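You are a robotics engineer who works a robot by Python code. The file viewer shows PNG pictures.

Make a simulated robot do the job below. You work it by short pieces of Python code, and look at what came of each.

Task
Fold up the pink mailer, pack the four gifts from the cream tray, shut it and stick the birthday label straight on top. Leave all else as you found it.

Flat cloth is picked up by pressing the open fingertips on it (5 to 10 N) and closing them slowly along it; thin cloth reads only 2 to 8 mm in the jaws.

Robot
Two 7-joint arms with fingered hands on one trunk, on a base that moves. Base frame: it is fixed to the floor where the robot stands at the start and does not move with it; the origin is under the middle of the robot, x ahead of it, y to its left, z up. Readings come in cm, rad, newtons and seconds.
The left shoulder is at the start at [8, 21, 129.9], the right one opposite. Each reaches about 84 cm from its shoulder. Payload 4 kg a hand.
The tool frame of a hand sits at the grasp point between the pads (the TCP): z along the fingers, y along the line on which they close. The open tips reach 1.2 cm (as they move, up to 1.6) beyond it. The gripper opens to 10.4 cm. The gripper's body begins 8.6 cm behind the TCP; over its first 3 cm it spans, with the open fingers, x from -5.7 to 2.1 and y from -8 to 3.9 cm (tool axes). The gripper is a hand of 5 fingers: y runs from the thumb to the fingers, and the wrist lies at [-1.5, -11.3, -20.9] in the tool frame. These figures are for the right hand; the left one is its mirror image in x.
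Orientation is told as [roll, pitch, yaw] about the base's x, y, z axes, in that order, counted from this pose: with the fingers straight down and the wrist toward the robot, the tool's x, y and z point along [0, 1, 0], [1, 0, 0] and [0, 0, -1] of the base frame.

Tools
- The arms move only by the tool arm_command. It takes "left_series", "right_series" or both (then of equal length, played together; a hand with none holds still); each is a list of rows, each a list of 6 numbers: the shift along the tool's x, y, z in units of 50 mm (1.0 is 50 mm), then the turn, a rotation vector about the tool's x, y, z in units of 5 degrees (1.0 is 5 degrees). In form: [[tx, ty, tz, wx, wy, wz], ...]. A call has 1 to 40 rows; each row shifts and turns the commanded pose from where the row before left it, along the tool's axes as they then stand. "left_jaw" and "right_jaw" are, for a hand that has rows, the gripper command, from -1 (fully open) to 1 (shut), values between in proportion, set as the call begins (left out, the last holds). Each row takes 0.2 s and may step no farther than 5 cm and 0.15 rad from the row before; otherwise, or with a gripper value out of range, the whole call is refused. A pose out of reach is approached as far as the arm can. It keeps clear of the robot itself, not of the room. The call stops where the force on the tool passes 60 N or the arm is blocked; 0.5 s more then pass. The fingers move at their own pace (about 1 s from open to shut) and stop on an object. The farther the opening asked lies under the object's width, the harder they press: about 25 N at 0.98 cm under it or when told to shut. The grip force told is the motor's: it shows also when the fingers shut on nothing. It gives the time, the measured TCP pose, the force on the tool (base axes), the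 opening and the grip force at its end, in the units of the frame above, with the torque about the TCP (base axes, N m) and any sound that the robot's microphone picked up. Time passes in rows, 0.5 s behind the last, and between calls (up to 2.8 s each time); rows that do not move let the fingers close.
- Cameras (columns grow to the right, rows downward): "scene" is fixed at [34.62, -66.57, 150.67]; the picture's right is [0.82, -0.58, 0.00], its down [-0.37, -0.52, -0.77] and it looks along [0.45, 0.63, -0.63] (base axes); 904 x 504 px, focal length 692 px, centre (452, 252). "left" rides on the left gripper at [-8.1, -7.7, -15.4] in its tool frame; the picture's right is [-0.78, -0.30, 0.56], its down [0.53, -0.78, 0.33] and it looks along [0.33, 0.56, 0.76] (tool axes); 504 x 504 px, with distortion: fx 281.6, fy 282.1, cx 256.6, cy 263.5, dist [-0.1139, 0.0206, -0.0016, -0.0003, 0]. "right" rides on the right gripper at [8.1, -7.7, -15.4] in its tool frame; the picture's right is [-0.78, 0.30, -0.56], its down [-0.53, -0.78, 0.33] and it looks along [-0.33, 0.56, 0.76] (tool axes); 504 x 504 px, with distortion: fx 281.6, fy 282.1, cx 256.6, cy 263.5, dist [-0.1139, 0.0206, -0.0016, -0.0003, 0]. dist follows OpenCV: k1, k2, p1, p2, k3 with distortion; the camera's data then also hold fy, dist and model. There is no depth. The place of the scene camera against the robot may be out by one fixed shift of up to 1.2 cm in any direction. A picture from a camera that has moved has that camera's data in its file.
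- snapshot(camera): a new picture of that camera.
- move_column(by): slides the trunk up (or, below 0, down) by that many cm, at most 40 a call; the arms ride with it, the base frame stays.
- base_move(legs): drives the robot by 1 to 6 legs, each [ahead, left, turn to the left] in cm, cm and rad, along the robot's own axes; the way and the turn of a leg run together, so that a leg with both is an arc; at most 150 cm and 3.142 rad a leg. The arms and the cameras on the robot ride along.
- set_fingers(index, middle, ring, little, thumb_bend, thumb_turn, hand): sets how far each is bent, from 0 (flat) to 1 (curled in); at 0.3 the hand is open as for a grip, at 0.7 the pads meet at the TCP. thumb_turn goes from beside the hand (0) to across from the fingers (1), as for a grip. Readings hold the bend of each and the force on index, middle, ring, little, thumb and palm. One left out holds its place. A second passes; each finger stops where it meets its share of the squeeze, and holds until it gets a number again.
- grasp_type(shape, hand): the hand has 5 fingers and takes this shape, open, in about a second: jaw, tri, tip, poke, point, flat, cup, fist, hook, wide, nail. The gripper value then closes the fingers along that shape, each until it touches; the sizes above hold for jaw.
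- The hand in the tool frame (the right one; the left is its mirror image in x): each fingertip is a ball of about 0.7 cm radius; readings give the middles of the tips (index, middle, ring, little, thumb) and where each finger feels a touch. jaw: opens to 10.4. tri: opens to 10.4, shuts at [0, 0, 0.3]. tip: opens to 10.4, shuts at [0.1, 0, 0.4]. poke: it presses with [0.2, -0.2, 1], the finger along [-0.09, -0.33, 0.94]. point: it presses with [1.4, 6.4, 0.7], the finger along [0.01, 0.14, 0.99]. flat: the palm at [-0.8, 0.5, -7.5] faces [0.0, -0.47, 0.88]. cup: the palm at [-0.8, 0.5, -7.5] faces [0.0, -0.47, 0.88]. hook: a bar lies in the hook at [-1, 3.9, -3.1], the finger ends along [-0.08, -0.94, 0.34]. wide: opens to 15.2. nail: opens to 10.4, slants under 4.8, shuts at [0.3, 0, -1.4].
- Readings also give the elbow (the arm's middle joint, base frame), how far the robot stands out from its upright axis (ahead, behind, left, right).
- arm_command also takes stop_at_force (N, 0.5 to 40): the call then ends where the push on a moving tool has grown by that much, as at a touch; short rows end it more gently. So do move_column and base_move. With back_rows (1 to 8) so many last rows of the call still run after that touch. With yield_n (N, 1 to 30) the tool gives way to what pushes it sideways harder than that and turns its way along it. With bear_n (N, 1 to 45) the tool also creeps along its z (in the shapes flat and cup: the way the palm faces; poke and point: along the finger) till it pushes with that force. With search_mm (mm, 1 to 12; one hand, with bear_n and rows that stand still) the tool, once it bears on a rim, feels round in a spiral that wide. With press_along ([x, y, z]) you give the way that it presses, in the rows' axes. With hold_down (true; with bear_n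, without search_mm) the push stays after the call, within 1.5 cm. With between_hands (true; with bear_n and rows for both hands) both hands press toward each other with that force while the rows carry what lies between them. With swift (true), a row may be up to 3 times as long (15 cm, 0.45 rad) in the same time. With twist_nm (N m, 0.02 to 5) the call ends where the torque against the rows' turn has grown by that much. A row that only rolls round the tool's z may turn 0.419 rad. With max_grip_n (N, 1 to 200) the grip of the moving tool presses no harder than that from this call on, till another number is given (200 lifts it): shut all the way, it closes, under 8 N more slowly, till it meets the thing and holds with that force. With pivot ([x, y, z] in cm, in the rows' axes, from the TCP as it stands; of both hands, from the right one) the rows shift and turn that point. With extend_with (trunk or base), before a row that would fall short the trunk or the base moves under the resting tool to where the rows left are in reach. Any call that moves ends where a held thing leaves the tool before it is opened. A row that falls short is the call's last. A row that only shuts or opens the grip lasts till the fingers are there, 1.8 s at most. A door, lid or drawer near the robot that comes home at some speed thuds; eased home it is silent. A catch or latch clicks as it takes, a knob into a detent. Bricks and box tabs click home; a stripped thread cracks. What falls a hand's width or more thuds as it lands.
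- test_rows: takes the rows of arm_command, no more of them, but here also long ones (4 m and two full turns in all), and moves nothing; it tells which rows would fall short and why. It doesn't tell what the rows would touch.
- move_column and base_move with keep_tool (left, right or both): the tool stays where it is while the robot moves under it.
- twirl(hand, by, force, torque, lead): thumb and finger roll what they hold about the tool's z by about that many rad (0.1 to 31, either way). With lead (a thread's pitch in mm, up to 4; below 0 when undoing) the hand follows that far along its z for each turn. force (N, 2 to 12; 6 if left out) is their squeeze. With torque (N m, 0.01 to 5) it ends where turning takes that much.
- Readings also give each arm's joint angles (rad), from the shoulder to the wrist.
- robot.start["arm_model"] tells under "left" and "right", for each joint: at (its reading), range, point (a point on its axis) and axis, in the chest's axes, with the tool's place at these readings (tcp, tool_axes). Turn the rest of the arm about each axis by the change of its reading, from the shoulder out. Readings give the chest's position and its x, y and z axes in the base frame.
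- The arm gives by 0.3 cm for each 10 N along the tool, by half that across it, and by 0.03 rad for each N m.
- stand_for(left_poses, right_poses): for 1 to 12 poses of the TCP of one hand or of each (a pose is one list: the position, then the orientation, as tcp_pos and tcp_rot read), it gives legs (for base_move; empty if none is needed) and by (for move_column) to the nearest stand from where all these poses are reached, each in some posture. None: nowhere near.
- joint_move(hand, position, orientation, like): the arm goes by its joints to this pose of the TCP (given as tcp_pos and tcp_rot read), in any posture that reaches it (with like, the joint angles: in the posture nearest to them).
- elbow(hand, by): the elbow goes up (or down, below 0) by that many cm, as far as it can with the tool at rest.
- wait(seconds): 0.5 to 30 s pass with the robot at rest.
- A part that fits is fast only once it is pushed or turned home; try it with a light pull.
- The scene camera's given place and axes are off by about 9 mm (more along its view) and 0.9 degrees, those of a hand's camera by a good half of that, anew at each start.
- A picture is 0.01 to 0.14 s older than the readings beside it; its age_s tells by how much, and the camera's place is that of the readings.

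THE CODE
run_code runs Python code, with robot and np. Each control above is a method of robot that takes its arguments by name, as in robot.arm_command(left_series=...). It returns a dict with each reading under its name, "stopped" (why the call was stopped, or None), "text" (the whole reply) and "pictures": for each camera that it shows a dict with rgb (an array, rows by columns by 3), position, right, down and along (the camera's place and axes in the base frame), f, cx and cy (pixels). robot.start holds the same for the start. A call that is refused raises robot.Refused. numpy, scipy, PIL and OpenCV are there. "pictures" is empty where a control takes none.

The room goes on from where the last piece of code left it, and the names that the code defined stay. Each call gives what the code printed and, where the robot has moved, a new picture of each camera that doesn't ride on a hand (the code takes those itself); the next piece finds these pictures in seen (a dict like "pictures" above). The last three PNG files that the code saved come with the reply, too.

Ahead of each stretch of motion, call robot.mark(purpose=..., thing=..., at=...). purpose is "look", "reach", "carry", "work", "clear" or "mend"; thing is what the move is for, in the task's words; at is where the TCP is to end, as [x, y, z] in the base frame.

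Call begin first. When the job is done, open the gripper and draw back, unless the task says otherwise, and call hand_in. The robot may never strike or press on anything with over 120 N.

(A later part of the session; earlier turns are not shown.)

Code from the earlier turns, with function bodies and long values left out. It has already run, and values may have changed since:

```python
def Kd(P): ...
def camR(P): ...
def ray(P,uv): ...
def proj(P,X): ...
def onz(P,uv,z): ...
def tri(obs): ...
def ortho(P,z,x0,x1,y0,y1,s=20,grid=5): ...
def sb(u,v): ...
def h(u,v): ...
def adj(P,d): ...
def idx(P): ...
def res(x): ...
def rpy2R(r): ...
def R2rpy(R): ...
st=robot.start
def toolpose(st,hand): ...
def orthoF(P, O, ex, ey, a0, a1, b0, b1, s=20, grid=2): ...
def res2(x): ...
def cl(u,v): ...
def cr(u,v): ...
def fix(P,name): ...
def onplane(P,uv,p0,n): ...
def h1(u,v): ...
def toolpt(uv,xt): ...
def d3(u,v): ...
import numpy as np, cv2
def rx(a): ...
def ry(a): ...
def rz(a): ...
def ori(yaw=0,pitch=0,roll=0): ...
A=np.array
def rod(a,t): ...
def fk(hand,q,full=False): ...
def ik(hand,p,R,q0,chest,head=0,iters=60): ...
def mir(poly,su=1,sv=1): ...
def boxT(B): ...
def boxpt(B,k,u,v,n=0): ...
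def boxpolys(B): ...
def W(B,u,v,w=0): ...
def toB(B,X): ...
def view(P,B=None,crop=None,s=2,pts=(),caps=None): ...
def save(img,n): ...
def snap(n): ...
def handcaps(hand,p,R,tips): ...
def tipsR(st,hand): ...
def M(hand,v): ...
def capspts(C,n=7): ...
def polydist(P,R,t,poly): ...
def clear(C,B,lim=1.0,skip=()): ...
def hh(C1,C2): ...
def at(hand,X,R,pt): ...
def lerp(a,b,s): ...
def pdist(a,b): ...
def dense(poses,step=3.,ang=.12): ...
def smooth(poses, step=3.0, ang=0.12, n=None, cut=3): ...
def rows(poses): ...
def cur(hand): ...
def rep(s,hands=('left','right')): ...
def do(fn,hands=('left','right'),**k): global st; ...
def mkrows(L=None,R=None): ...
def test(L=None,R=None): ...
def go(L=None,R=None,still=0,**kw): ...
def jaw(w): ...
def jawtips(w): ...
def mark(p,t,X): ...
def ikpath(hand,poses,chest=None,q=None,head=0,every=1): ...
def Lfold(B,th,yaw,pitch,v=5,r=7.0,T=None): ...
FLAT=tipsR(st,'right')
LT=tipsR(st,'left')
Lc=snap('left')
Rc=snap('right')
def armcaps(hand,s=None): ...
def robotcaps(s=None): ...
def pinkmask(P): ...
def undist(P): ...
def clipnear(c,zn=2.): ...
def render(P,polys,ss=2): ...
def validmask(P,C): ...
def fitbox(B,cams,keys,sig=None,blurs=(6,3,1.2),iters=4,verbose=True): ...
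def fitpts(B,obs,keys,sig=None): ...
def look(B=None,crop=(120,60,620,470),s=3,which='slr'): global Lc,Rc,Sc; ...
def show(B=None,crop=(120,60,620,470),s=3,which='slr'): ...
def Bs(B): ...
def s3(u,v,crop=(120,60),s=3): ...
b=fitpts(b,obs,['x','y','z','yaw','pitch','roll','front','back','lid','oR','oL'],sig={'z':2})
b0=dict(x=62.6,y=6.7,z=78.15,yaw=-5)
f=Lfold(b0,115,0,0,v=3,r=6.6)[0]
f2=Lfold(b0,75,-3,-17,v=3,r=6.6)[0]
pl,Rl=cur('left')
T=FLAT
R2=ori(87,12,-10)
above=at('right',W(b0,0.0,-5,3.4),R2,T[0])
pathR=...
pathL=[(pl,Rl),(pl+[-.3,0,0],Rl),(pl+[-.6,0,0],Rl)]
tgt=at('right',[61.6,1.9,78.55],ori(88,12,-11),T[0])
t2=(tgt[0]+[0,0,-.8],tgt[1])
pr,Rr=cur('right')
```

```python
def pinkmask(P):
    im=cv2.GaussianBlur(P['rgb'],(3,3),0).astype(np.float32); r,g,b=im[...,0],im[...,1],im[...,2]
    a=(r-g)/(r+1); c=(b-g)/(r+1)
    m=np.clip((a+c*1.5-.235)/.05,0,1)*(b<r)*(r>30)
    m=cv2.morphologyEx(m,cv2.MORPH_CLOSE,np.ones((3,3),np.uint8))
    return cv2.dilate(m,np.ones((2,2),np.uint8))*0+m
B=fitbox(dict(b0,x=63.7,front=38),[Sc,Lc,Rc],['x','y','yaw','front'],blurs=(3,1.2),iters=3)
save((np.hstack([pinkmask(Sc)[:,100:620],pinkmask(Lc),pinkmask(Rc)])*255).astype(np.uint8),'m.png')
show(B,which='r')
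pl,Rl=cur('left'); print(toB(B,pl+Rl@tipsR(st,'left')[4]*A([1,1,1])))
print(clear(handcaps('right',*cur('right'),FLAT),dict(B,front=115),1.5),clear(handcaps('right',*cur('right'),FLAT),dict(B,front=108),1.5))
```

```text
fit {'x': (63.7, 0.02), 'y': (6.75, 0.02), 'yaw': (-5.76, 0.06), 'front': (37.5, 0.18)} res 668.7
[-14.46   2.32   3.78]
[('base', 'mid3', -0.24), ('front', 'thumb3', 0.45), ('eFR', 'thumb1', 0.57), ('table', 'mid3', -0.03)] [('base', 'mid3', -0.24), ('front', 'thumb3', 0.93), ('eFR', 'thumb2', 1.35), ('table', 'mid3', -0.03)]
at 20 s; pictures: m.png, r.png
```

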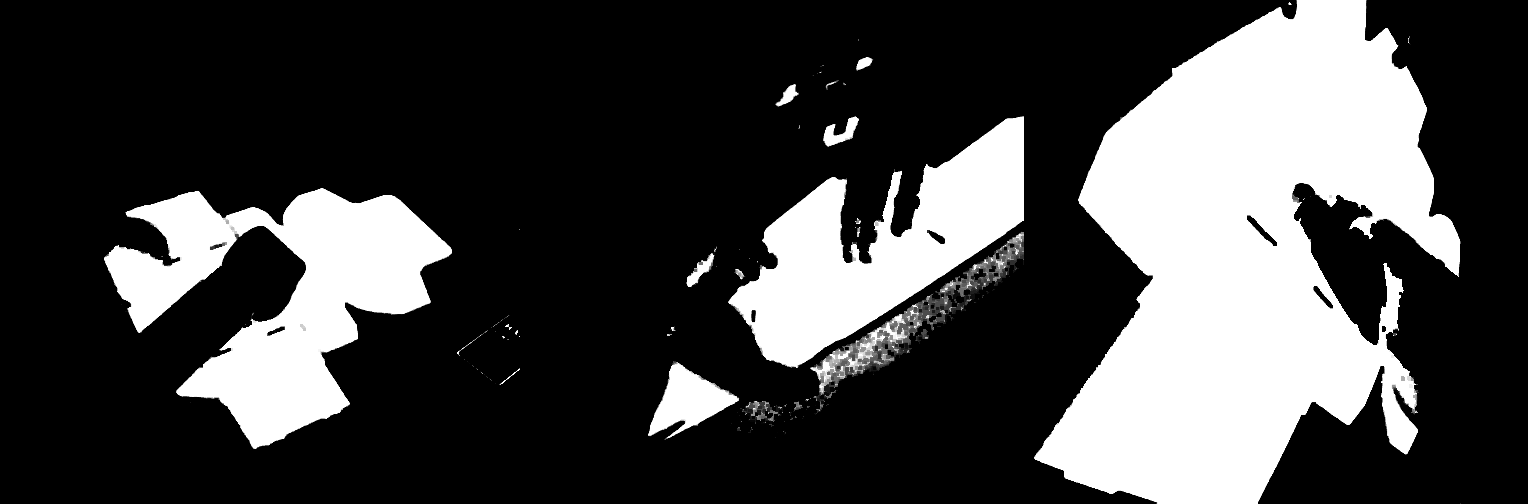

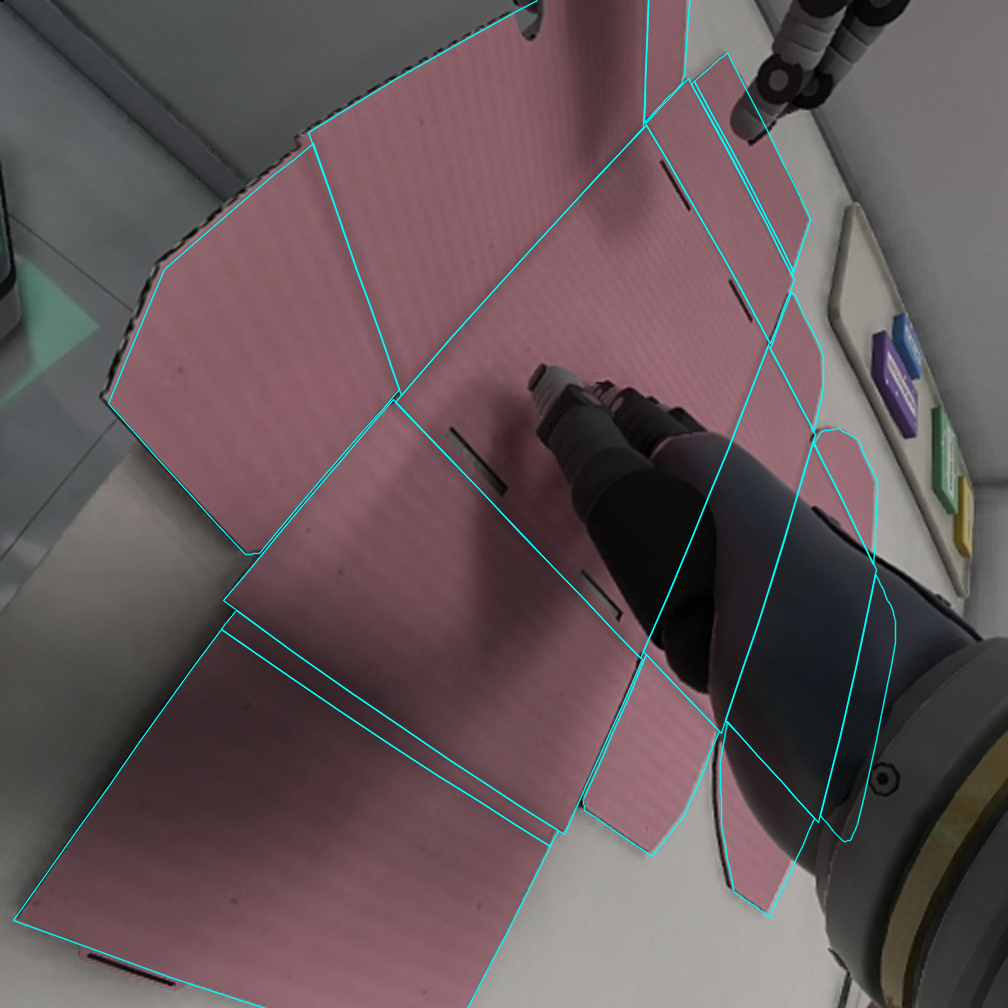

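```python
spec=[(35,-6,-31,7.3),(38,-5.5,-30,6.8),(48,-5,-27,6.7),(60,-4,-23,6.7),(75,-2,-17,6.7),(90,0,-10,6.7)]
fold=[Lfold(B,th,y,p_,v=2.3,r=r)[0] for th,y,p_,r in spec]
mark('work','front wall of the pink mailer',fold[-1][0])
go(L=dense([cur('left')]+fold,step=.7,ang=.05),still=2)
print(st['right_ft_force'],st['right_finger forces'])
look(which='')
B=fitbox(dict(B,front=88),[Sc,Lc,Rc],['x','y','yaw','front'],blurs=(5,2.5,1.2),iters=3)
show(B)
```

```text
t 23.6 stopped: None
  left p [60.01, 9.39, 86.21] rpy [ 0.  -9.7 -5.8] F [-2.9, -0.2, -1.7] w 7.54 ff [0.1, 0.0, 0.0, 0.0, 3.3, 0.0] elb [23.27, 18.03, 84.99] q [-0.21  0.61 -0.03  1.61 -0.09 -1.4   0.12]
  > left_mean force: [-3.24, 0.01, -1.75]
  > left_touch: [-, -, -, -, [0.06, -4.11, 0.23]]
  > right_mean force: [1.52, 1.2, 10.57]
  > right_touch: [[1.4, 9.73, -1.96], [-0.97, 10.69, -1.56], -, -, -]
  > left joints allow a turn about the tool's z of: [2.618, -2.618]
  err left [0.03 0.01 0.27] 0.3
[0.7, 0.6, 10.5] [0.5, 9.9, 0.0, 0.0, 0.0, 0.1]
fit {'x': (64.03, 0.02), 'y': (6.78, 0.02), 'yaw': (-6.52, 0.06), 'front': (88.0, 25.0)} res 907.3
at 24 s; pictures: scene, s.png, l.png, r.png
```

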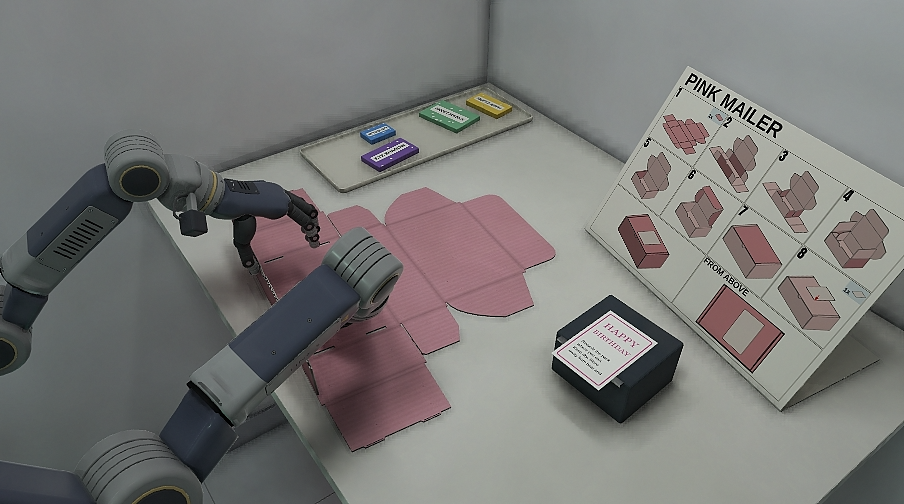

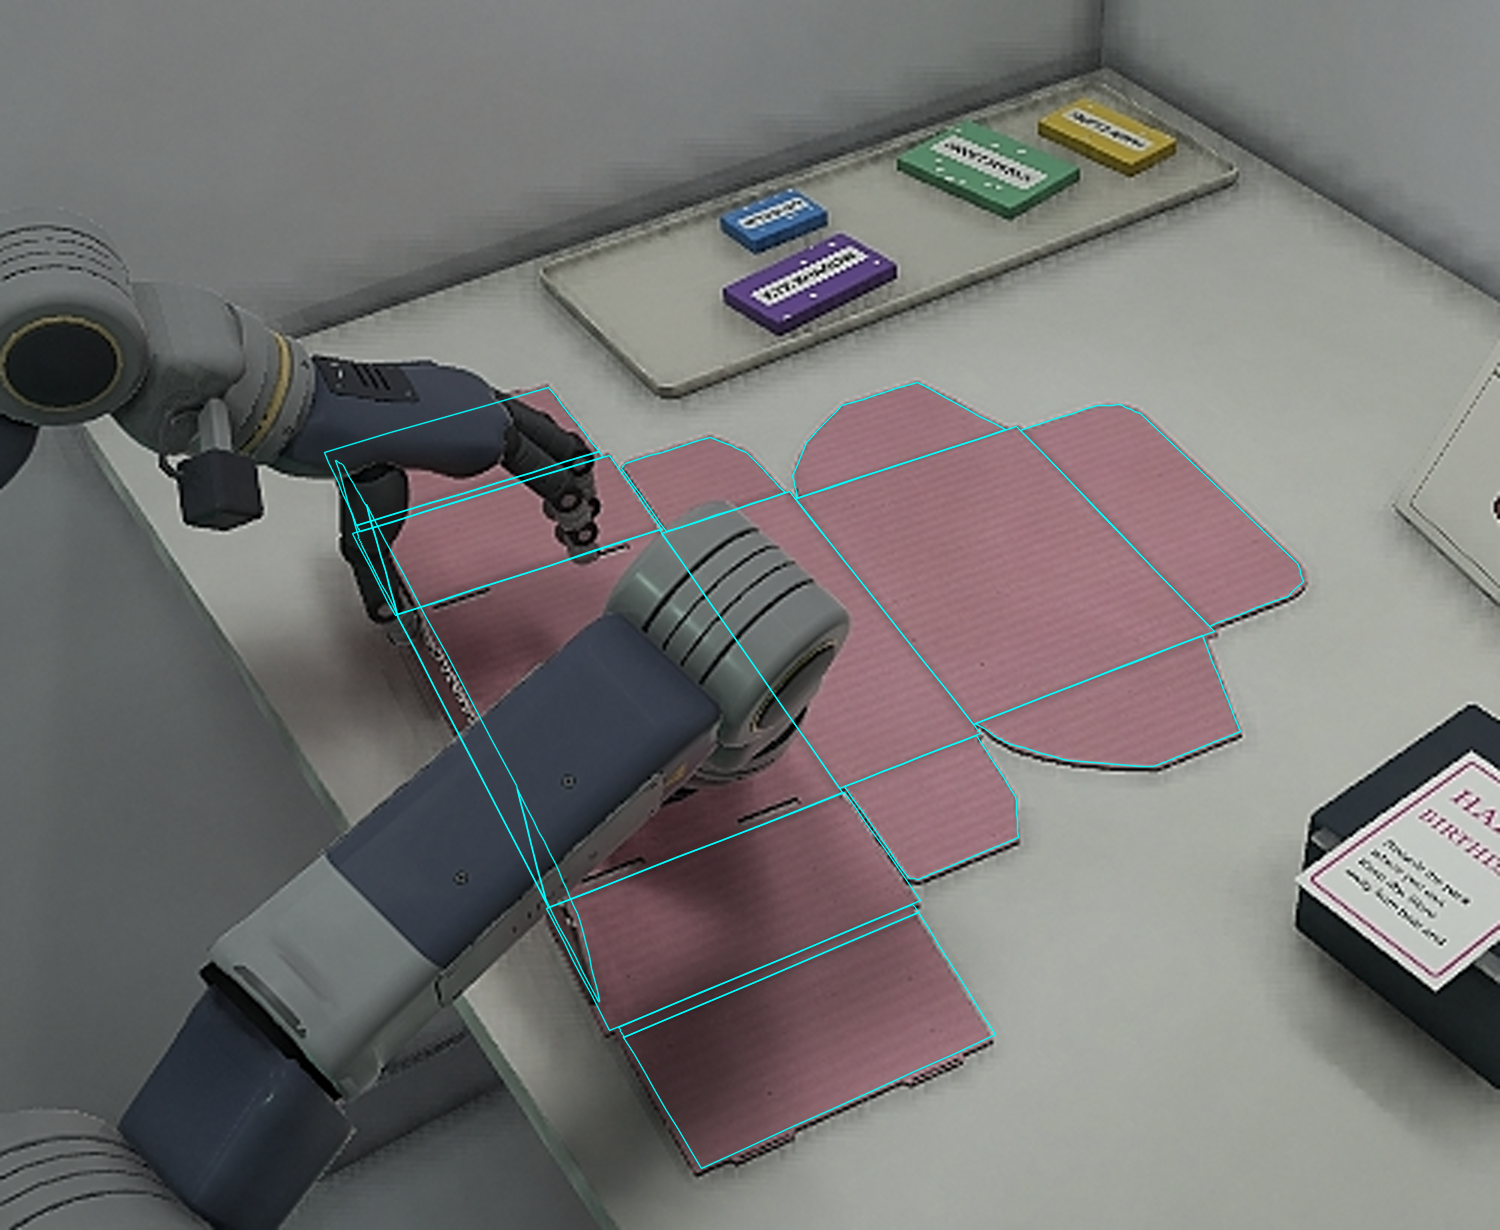

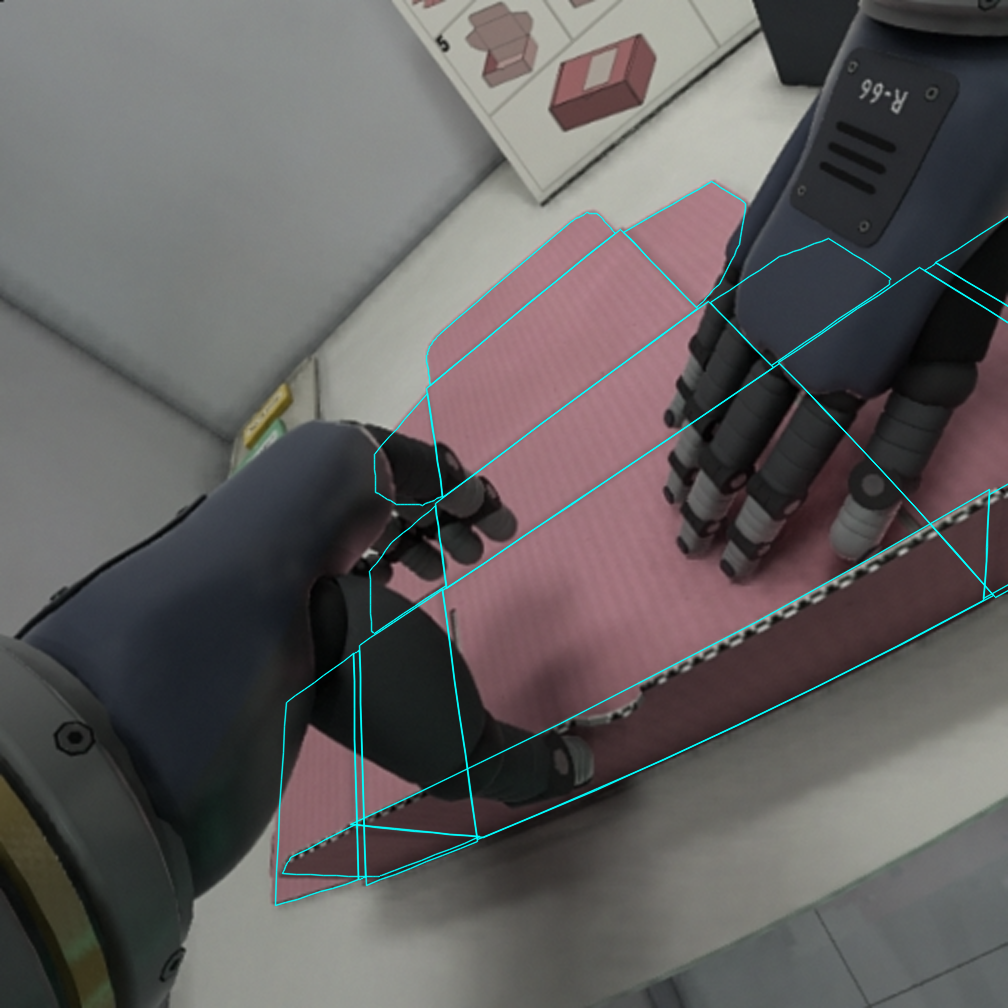

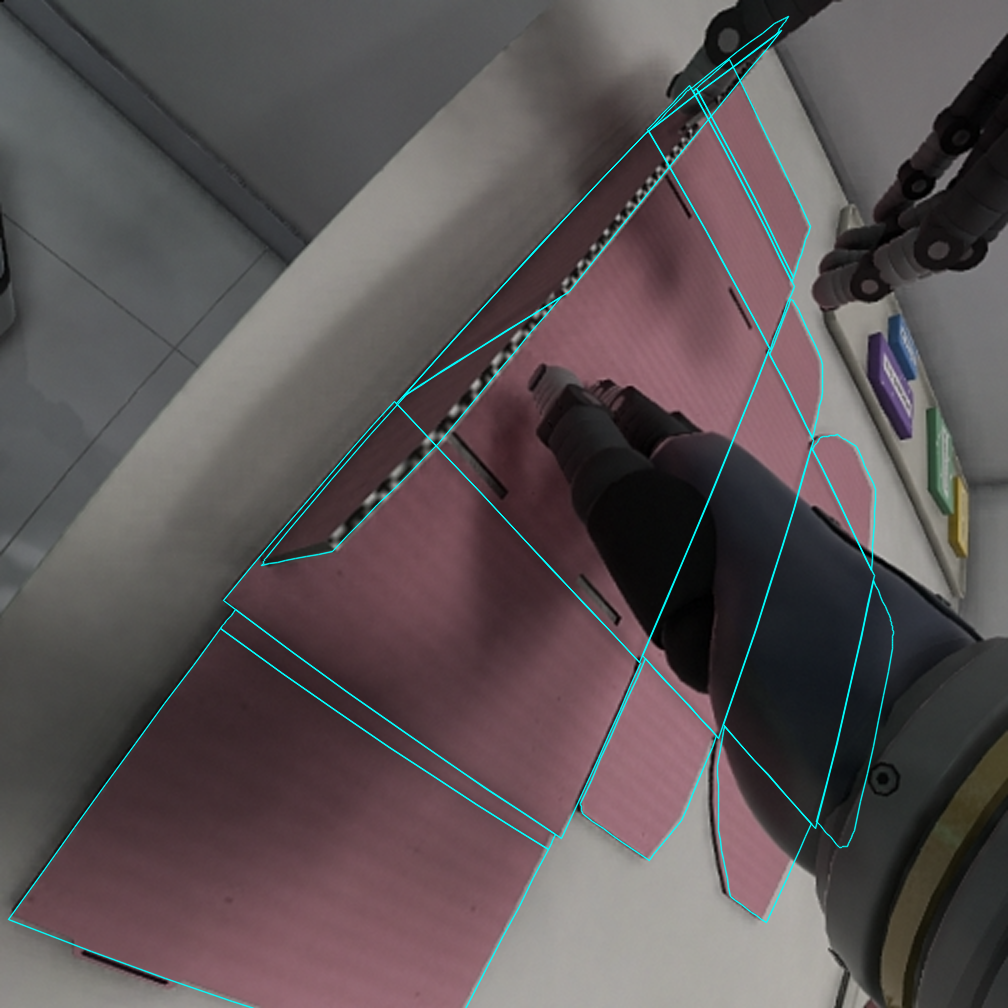

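```python
print(clear(handcaps('right',*cur('right'),FLAT),dict(B,front=110),1.5))
spec=[(96,0,-8,6.7),(104,0,-5,6.7),(112,0,-2,6.7)]
fold=[Lfold(B,th,y,p_,v=2.4,r=r)[0] for th,y,p_,r in spec]
go(L=dense([cur('left')]+fold,step=.6,ang=.05),still=2)
look(which='')
b=dict(B,front=109); save(view(Rc,b),'r0.png')
back=[Lfold(B,th,y,p_,v=2.4,r=r)[0] for th,y,p_,r in [(100,0,-2,6.7),(80,0,-2,6.5)]]
go(L=dense([fold[-1]]+back,step=1.2,ang=.05))
look(dict(B,front=90),which='lr')
```

```text
[('base', 'mid3', -0.26), ('front', 'thumb3', 0.63), ('eFR', 'thumb2', 1.02), ('table', 'mid3', -0.05)]
t 25.4 stopped: None
  left p [62.97, 9.24, 85.32] rpy [ 0.  -2.2 -6.6] F [-3.1, -0.3, 1.2] w 7.68 ff [0.0, 0.0, 0.1, 0.0, 3.1, 0.1] elb [26.98, 17.1, 88.28] q [-0.19  0.77 -0.02  1.36 -0.05 -1.45  0.08]
  > left_mean force: [-3.19, -0.52, 0.77]
  > left_touch: [-, -, -, -, [0.05, -3.99, 0.66]]
  > right_mean force: [1.37, 1.52, 10.66]
  > right_touch: [-, [-1.03, 10.65, -1.59], -, -, -]
  > left joints allow a turn about the tool's z of: [1.745, -1.745]
  err left [-0.05 -0.02  0.15] 0.2
t 27.3 stopped: None
  left p [59.28, 9.75, 84.73] rpy [ 0.  -2.2 -6.6] F [-0.6, 0.3, 0.2] w 7.5 ff [0.0, 0.0, 0.0, 0.0, 1.1, 0.1] elb [24.45, 17.78, 86.37] q [-0.2   0.66 -0.02  1.53 -0.05 -1.51  0.09]
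  > left_touch: [-, -, -, -, [0.12, -3.88, -0.42]]
  > right_touch: [-, [-0.96, 10.69, -1.48], -, -, -]
  > left joints allow a turn about the tool's z of: [2.094, -2.269]
  err left [-0.08  0.07 -0.16] 0.2
at 27 s; pictures: scene, r0.png, l.png, r.png
```

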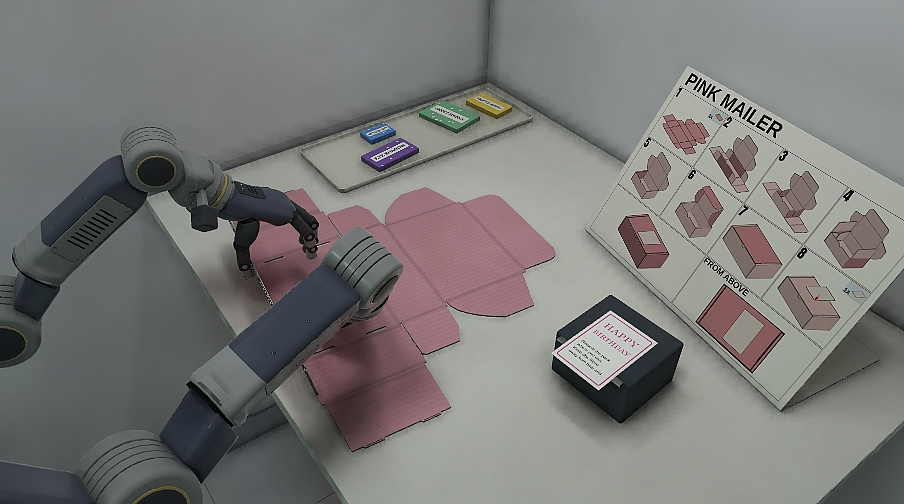

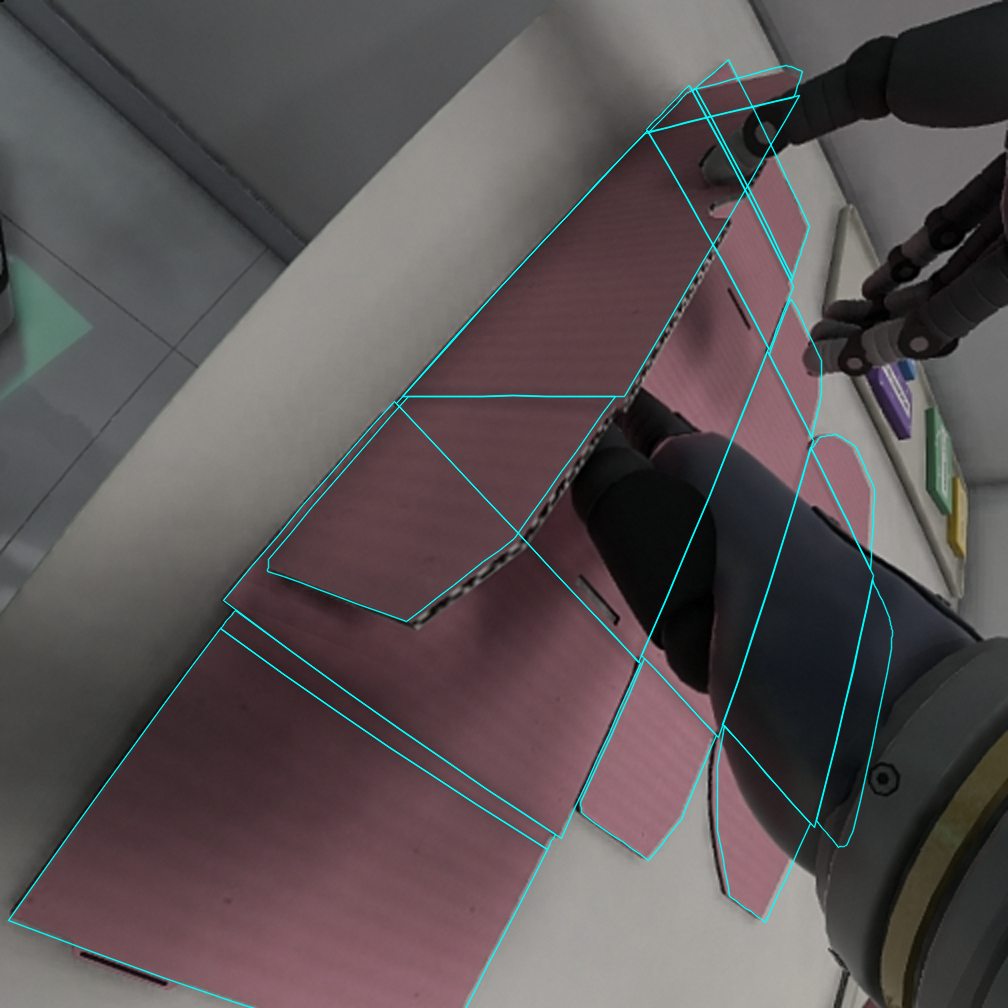

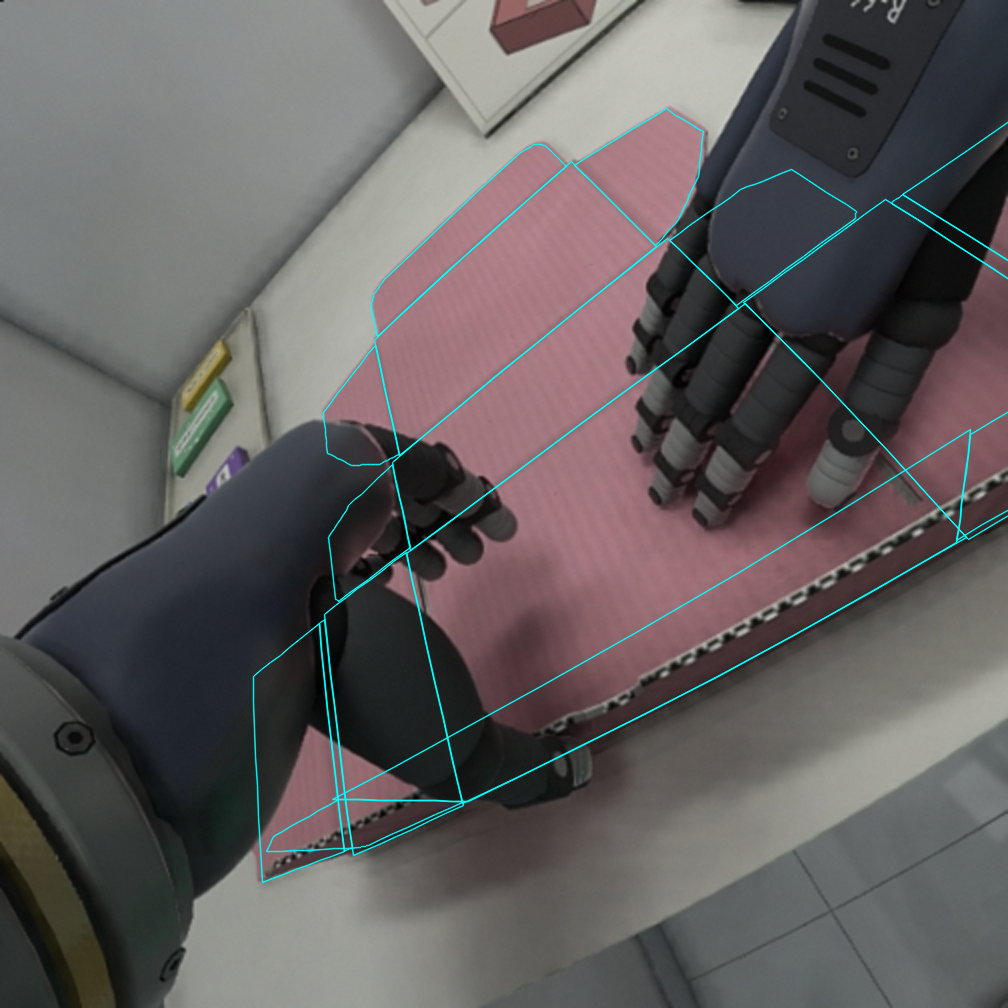

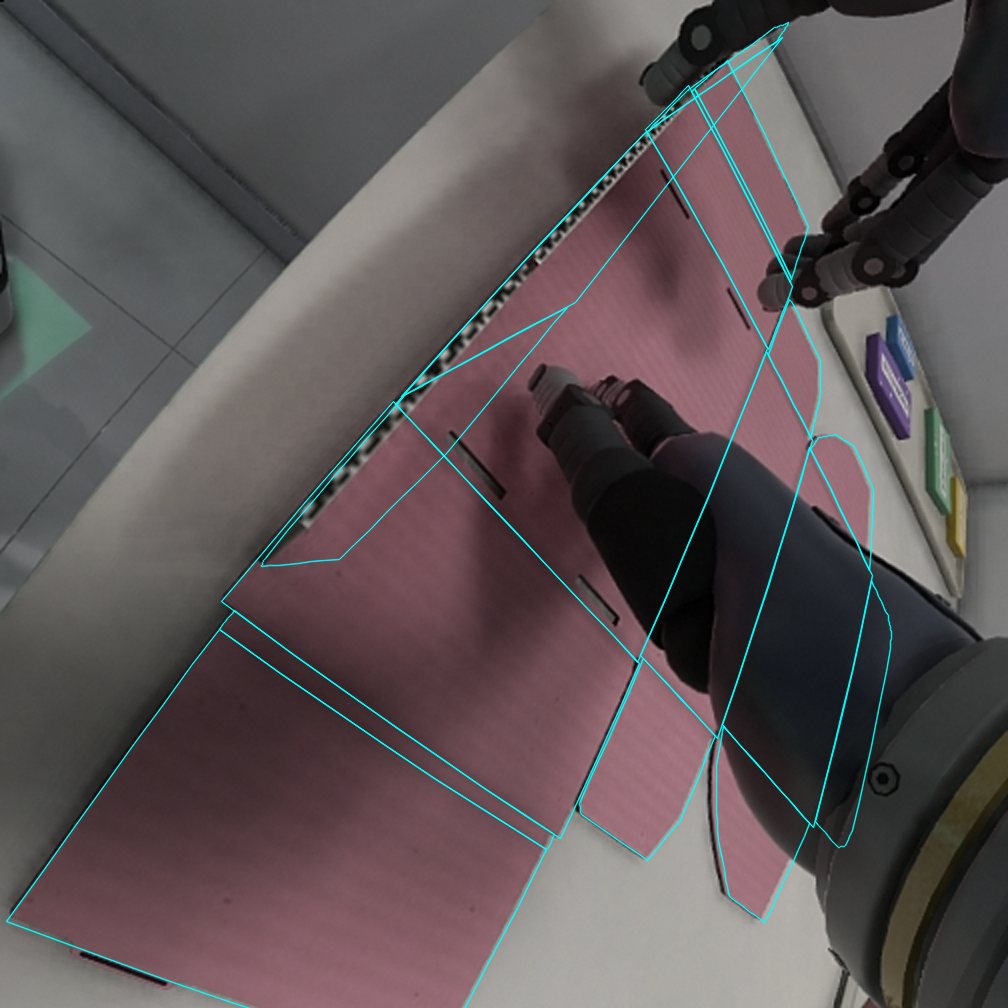

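```python
pr,Rr=cur('right')
pl=[cur('left'),Lfold(B,66,0,-8,v=2.4,r=6.6)[0],Lfold(B,56,0,-12,v=2.4,r=6.7)[0]]
pathL=dense(pl,step=1.0)
pathR=[(pr,Rr)]*3+[(pr+[0,0,z],Rr) for z in(.5,1.5,2.4)]
mark('reach','base of the pink mailer',pr+[6,0,0])
go(L=pathL,R=pathR)
do('base_move',legs=[[10,0,0]],keep_tool='left')
print(st['robot x, y, heading'],st['stands out'])
look(which='')
B=fitbox(dict(B,front=66),[Sc,Lc,Rc],['x','y','yaw','front'],blurs=(5,2.5,1.2),iters=3)
show(B)
```

```text
t 28.9 stopped: None
  left p [56.57, 9.98, 84.38] rpy [  0.1 -11.5  -6.6] F [0.0, 0.9, 0.5] w 7.54 ff [0.1, 0.0, 0.0, 0.0, 0.2, 0.0] elb [19.34, 18.59, 83.16] q [-0.2   0.45 -0.03  1.76 -0.08 -1.36  0.1 ]
  right p [62.81, -7.89, 79.88] rpy [-10.8  12.5  88.2] F [-0.9, 0.9, -0.2] w 9.59 ff [0.0, 0.1, 0.0, 0.0, 0.1, 0.0] elb [32.48, -21.58, 93.24] q [ 0.    1.   -0.31  0.86  0.64 -1.55 -1.34]
  > left joints allow a turn about the tool's z of: [3.491, -3.142]
  > right joints allow a turn about the tool's z of: [2.618, -0.524]
  err left [-0.03 -0.01  0.01] 0.5
  err right [-0.2  -0.07 -0.97] 2.5
t 32.8 stopped: None
  left p [56.8, 9.86, 84.34] rpy [ -0.1 -11.9  -6.7] F [-0.7, -0.3, 0.5] w 7.53 ff [0.0, 0.1, 0.0, 0.0, 0.1, 0.1] elb [21.59, 20.08, 81.19] q [-0.26  0.18 -0.07  2.12 -0.15 -1.45  0.17]
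  right p [72.98, -8.0, 80.08] rpy [-10.7  12.5  88.1] F [-0.6, 0.5, -0.1] w 9.59 ff [0.0, 0.0, 0.0, 0.0, 0.1, 0.0] elb [42.63, -21.51, 93.47] q [ 0.    1.   -0.31  0.86  0.64 -1.55 -1.34]
[10.53, -0.2, -0.003] [68.5, 27.0, 28.9, 27.6]
fit {'x': (64.36, 0.03), 'y': (6.45, 0.03), 'yaw': (-6.51, 0.08), 'front': (59.18, 0.22)} res 411.1
at 33 s; pictures: scene, s.png, l.png, r.png
```

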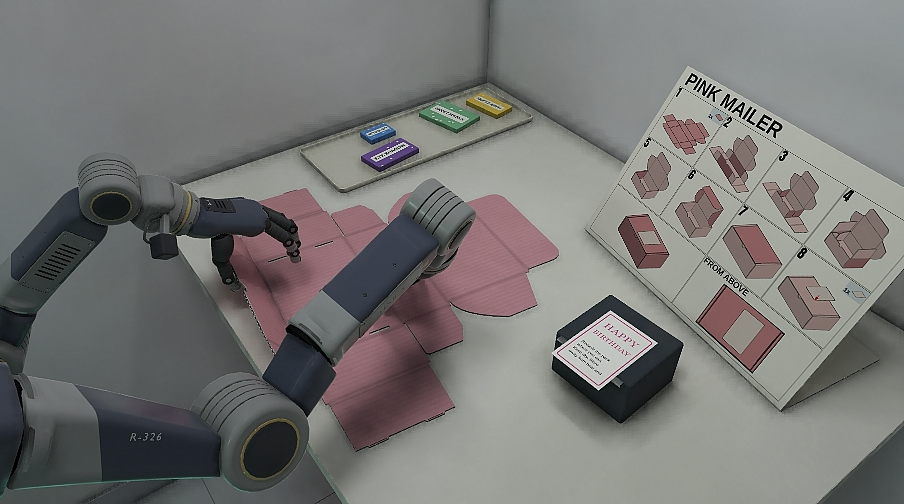

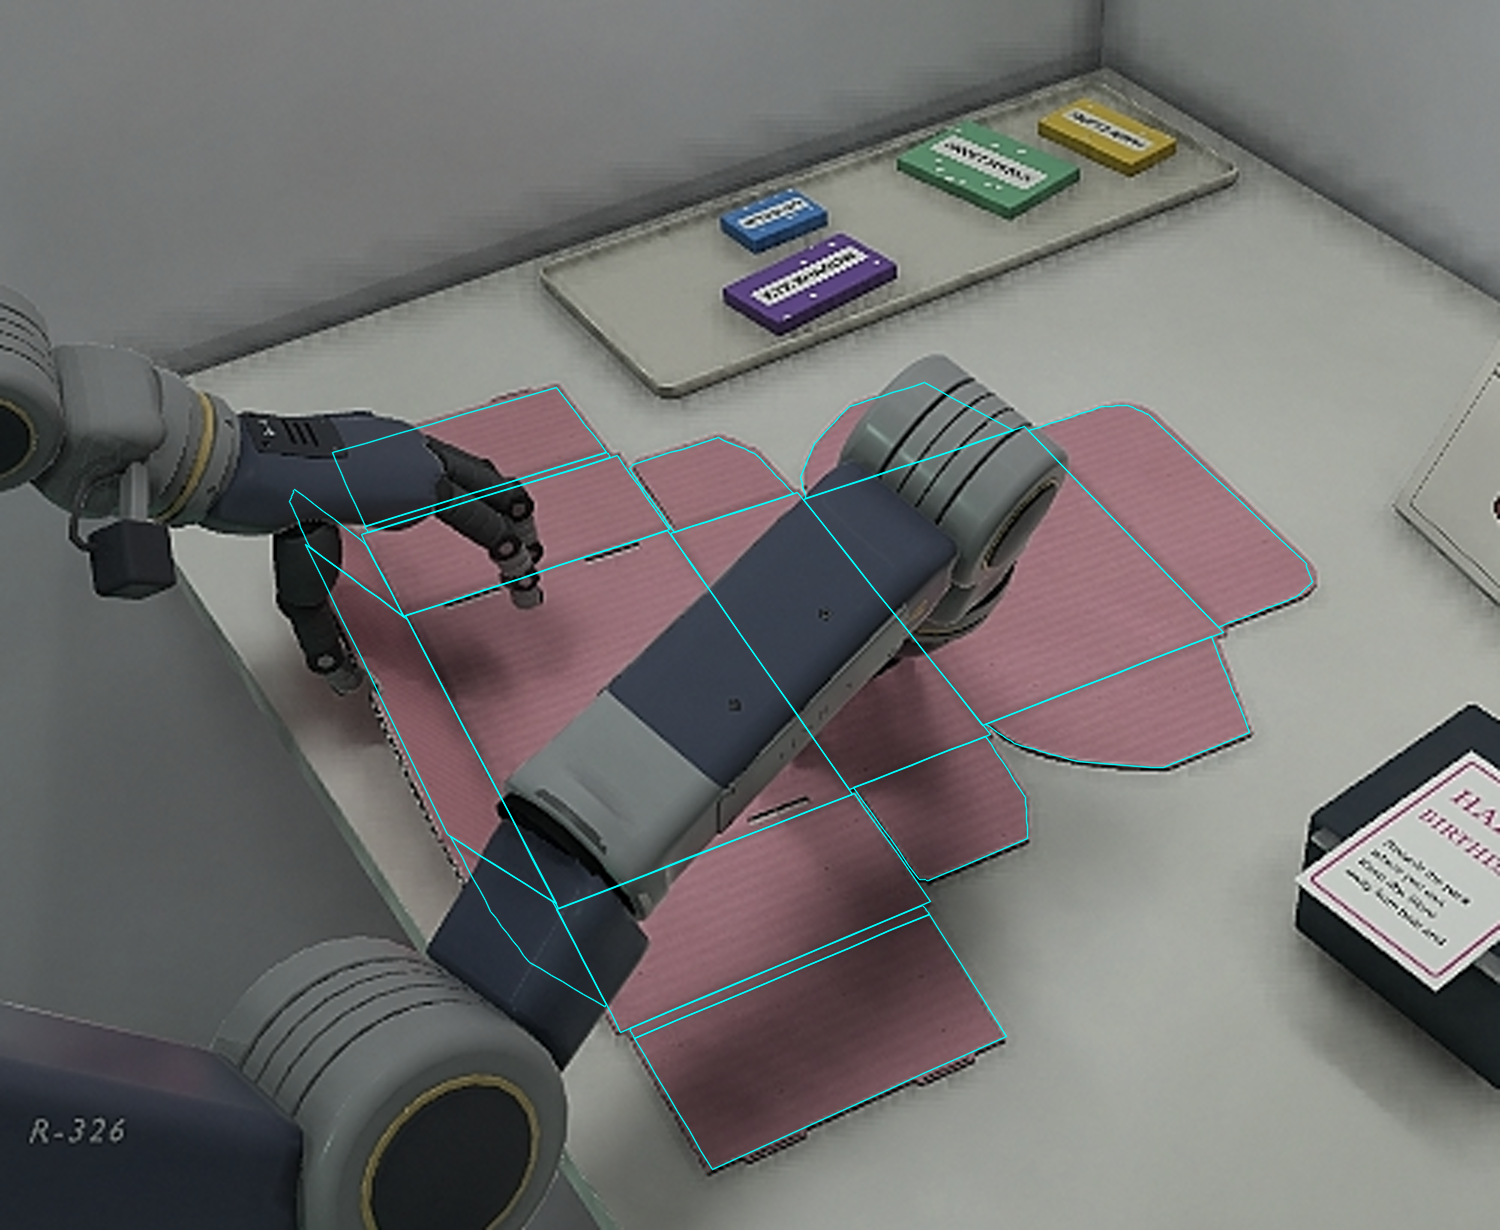

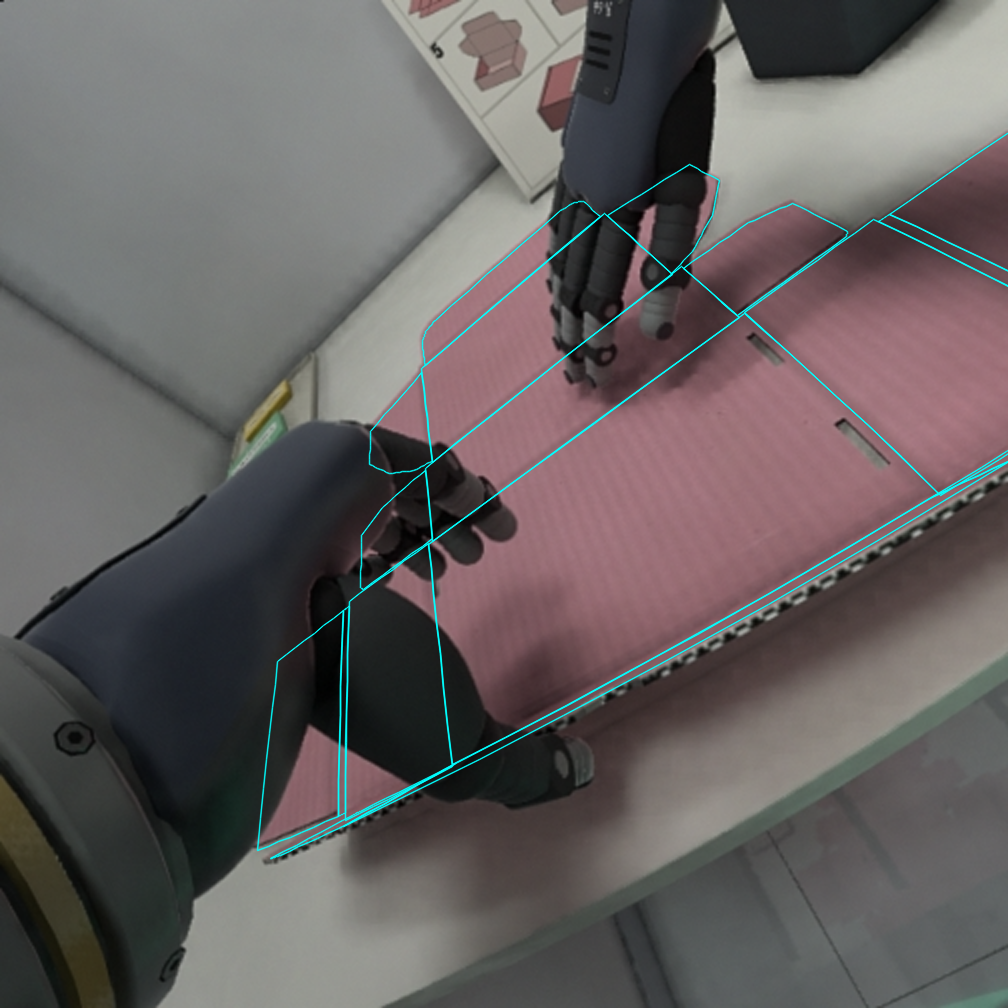

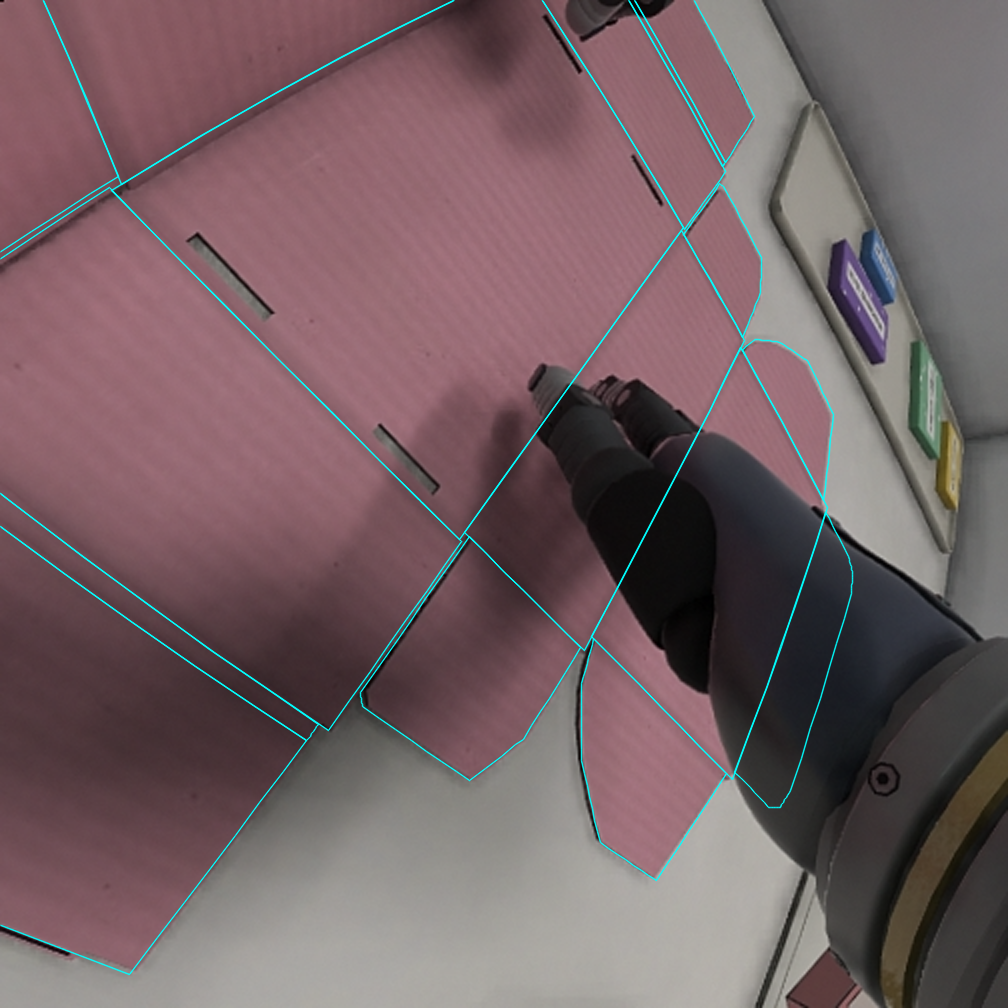

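```python
pr,Rr=cur('right'); T=FLAT
R2=ori(85,12,-11)
tgt=at('right',W(B,4.6,-4.5,1.5),R2,T[0])
CR=handcaps('right',tgt[0]-[0,0,1],R2,T)
spec=[(66,0,-11,6.7),(78,0,-9,6.7),(90,0,-7,6.7),(102,0,-5,6.7),(114,0,-3,6.7),(126,0,-1,6.7),(138,0,0,6.7),(150,0,0,6.7)]
fold=[Lfold(B,th,y,p_,v=2.4,r=r)[0] for th,y,p_,r in spec]
for s_,f in zip(spec,fold): print(s_[0],clear(CR,dict(B,front=s_[0]),1.5,skip=['base','back']),clear(handcaps('left',*f,LT),dict(B,front=s_[0]),1),hh(CR,handcaps('left',*f,LT)))
go(R=smooth([(pr,Rr),tgt],step=1.5))
pr,Rr=cur('right')
go(R=dense([(pr,Rr),(pr+[0,0,-2.2],Rr)],step=.25),stop_at_force=10)
```

```text
66 [('table', 'mid3', -0.2)] [('front', 'thumb3', -0.0)] (9.6, 'idx2', 'idx3')
78 [('table', 'mid3', -0.2)] [('front', 'thumb3', -0.0)] (9.1, 'idx2', 'idx3')
90 [('table', 'mid3', -0.2)] [('front', 'thumb3', -0.0)] (8.5, 'idx2', 'idx3')
102 [('table', 'mid3', -0.2)] [('front', 'thumb3', -0.0)] (7.9, 'idx2', 'idx3')
114 [('table', 'mid3', -0.2)] [('front', 'thumb3', -0.0)] (7.0, 'mid2', 'idx3')
126 [('table', 'mid3', -0.2)] [('front', 'thumb3', -0.0)] (6.1, 'mid2', 'idx3')
138 [('table', 'mid3', -0.2)] [('front', 'thumb3', -0.0)] (5.4, 'mid2', 'idx3')
150 [('front', 'thumb3', 1.41), ('table', 'mid3', -0.2)] [('front', 'thumb3', -0.0)] (4.9, 'mid3', 'idx3')
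t 34.1 stopped: None
  right p [69.04, -8.53, 79.62] rpy [-11.1  12.1  85.1] F [0.1, 0.0, 0.0] w 9.59 ff [0.0, 0.1, 0.0, 0.0, 0.0, 0.0] elb [39.56, -22.3, 89.74] q [ 0.04  0.85 -0.31  1.12  0.6  -1.62 -1.23]
  > right joints allow a turn about the tool's z of: [3.491, -1.047]
  err right [-0.12  0.02  0.02] 0.2
t 36.4 stopped: stopped in row 9 (right hand): the force on the tool changed by as much as was asked; the commanded pose now lies on the row's line, as far along as the tool got
  right p [69.17, -8.34, 78.39] rpy [-11.3   9.5  85. ] F [-1.0, 0.4, 4.0] w 9.59 ff [0.1, 3.7, 0.1, 0.0, 0.0, 0.0] elb [38.52, -22.39, 88.9] q [ 0.05  0.82 -0.3   1.12  0.63 -1.58 -1.26]
  > right_touch: [-, [-0.93, 10.74, -1.43], -, -, -]
  > right joints allow a turn about the tool's z of: [3.491, -1.047]
  > stopped in row 9 (right hand): the force on the tool changed by as much as was asked; the commanded pose now lies on the row's line, as far along as the tool got
  err right [0.13 0.19 0.97] 2.7
at 36 s; pictures: scene
```

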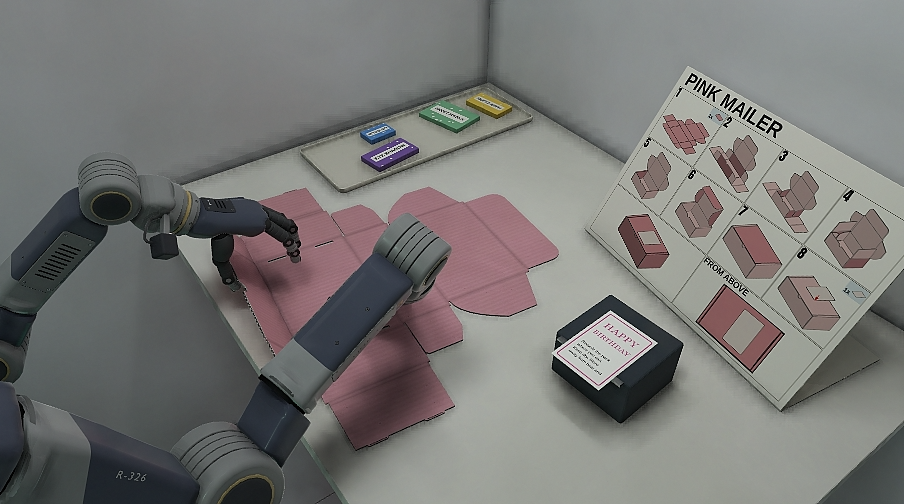

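```python
pr,Rr=cur('right')
pathL=[cur('left')]+dense([cur('left')]+fold,step=.9,ang=.05)
mark('work','front wall of the pink mailer',fold[-1][0])
go(L=pathL,R=[(pr,Rr),(pr+[0,0,-.25],Rr),(pr+[0,0,-.5],Rr)],still=4)
look(which='')
B=fitbox(dict(B,front=149),[Sc,Lc,Rc],['x','y','yaw'],blurs=(2.5,1.2),iters=3)
show(B,which='lr')
```

```text
t 41.1 stopped: None
  left p [66.96, 8.38, 83.03] rpy [-0.1  0.6 -6.7] F [-7.4, 2.4, 6.5] w 7.66 ff [0.1, 0.1, 0.1, 0.0, 11.1, 0.0] elb [33.65, 17.55, 85.43] q [-0.23  0.61 -0.03  1.57 -0.07 -1.55  0.13]
  right p [69.29, -8.43, 78.27] rpy [-11.7   8.5  84.5] F [1.1, -1.7, 7.3] w 0.0 ff [0.9, 7.4, 0.1, 0.1, 0.0, 0.1] elb [38.5, -22.59, 89.09] q [ 0.05  0.81 -0.29  1.12  0.64 -1.56 -1.27]
  > left_mean force: [-6.91, 1.71, 8.54]
  > left_touch: [-, -, -, -, [-0.03, -4.43, 0.66]]
  > right_mean force: [1.61, -0.21, 7.75]
  > right_touch: [[1.31, 9.62, -1.78], [-0.99, 10.73, -1.42], -, -, -]
  > left joints allow a turn about the tool's z of: [2.443, -2.269]
  > right joints allow a turn about the tool's z of: [2.443, -1.047]
  err left [-0.05 -0.14  0.46] 0.7
  err right [ 0.12 -0.09  0.38] 1.1
fit {'x': (65.13, 0.02), 'y': (6.68, 0.02), 'yaw': (-8.91, 0.07)} res 570.9
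at 41 s; pictures: scene, l.png, r.png
```

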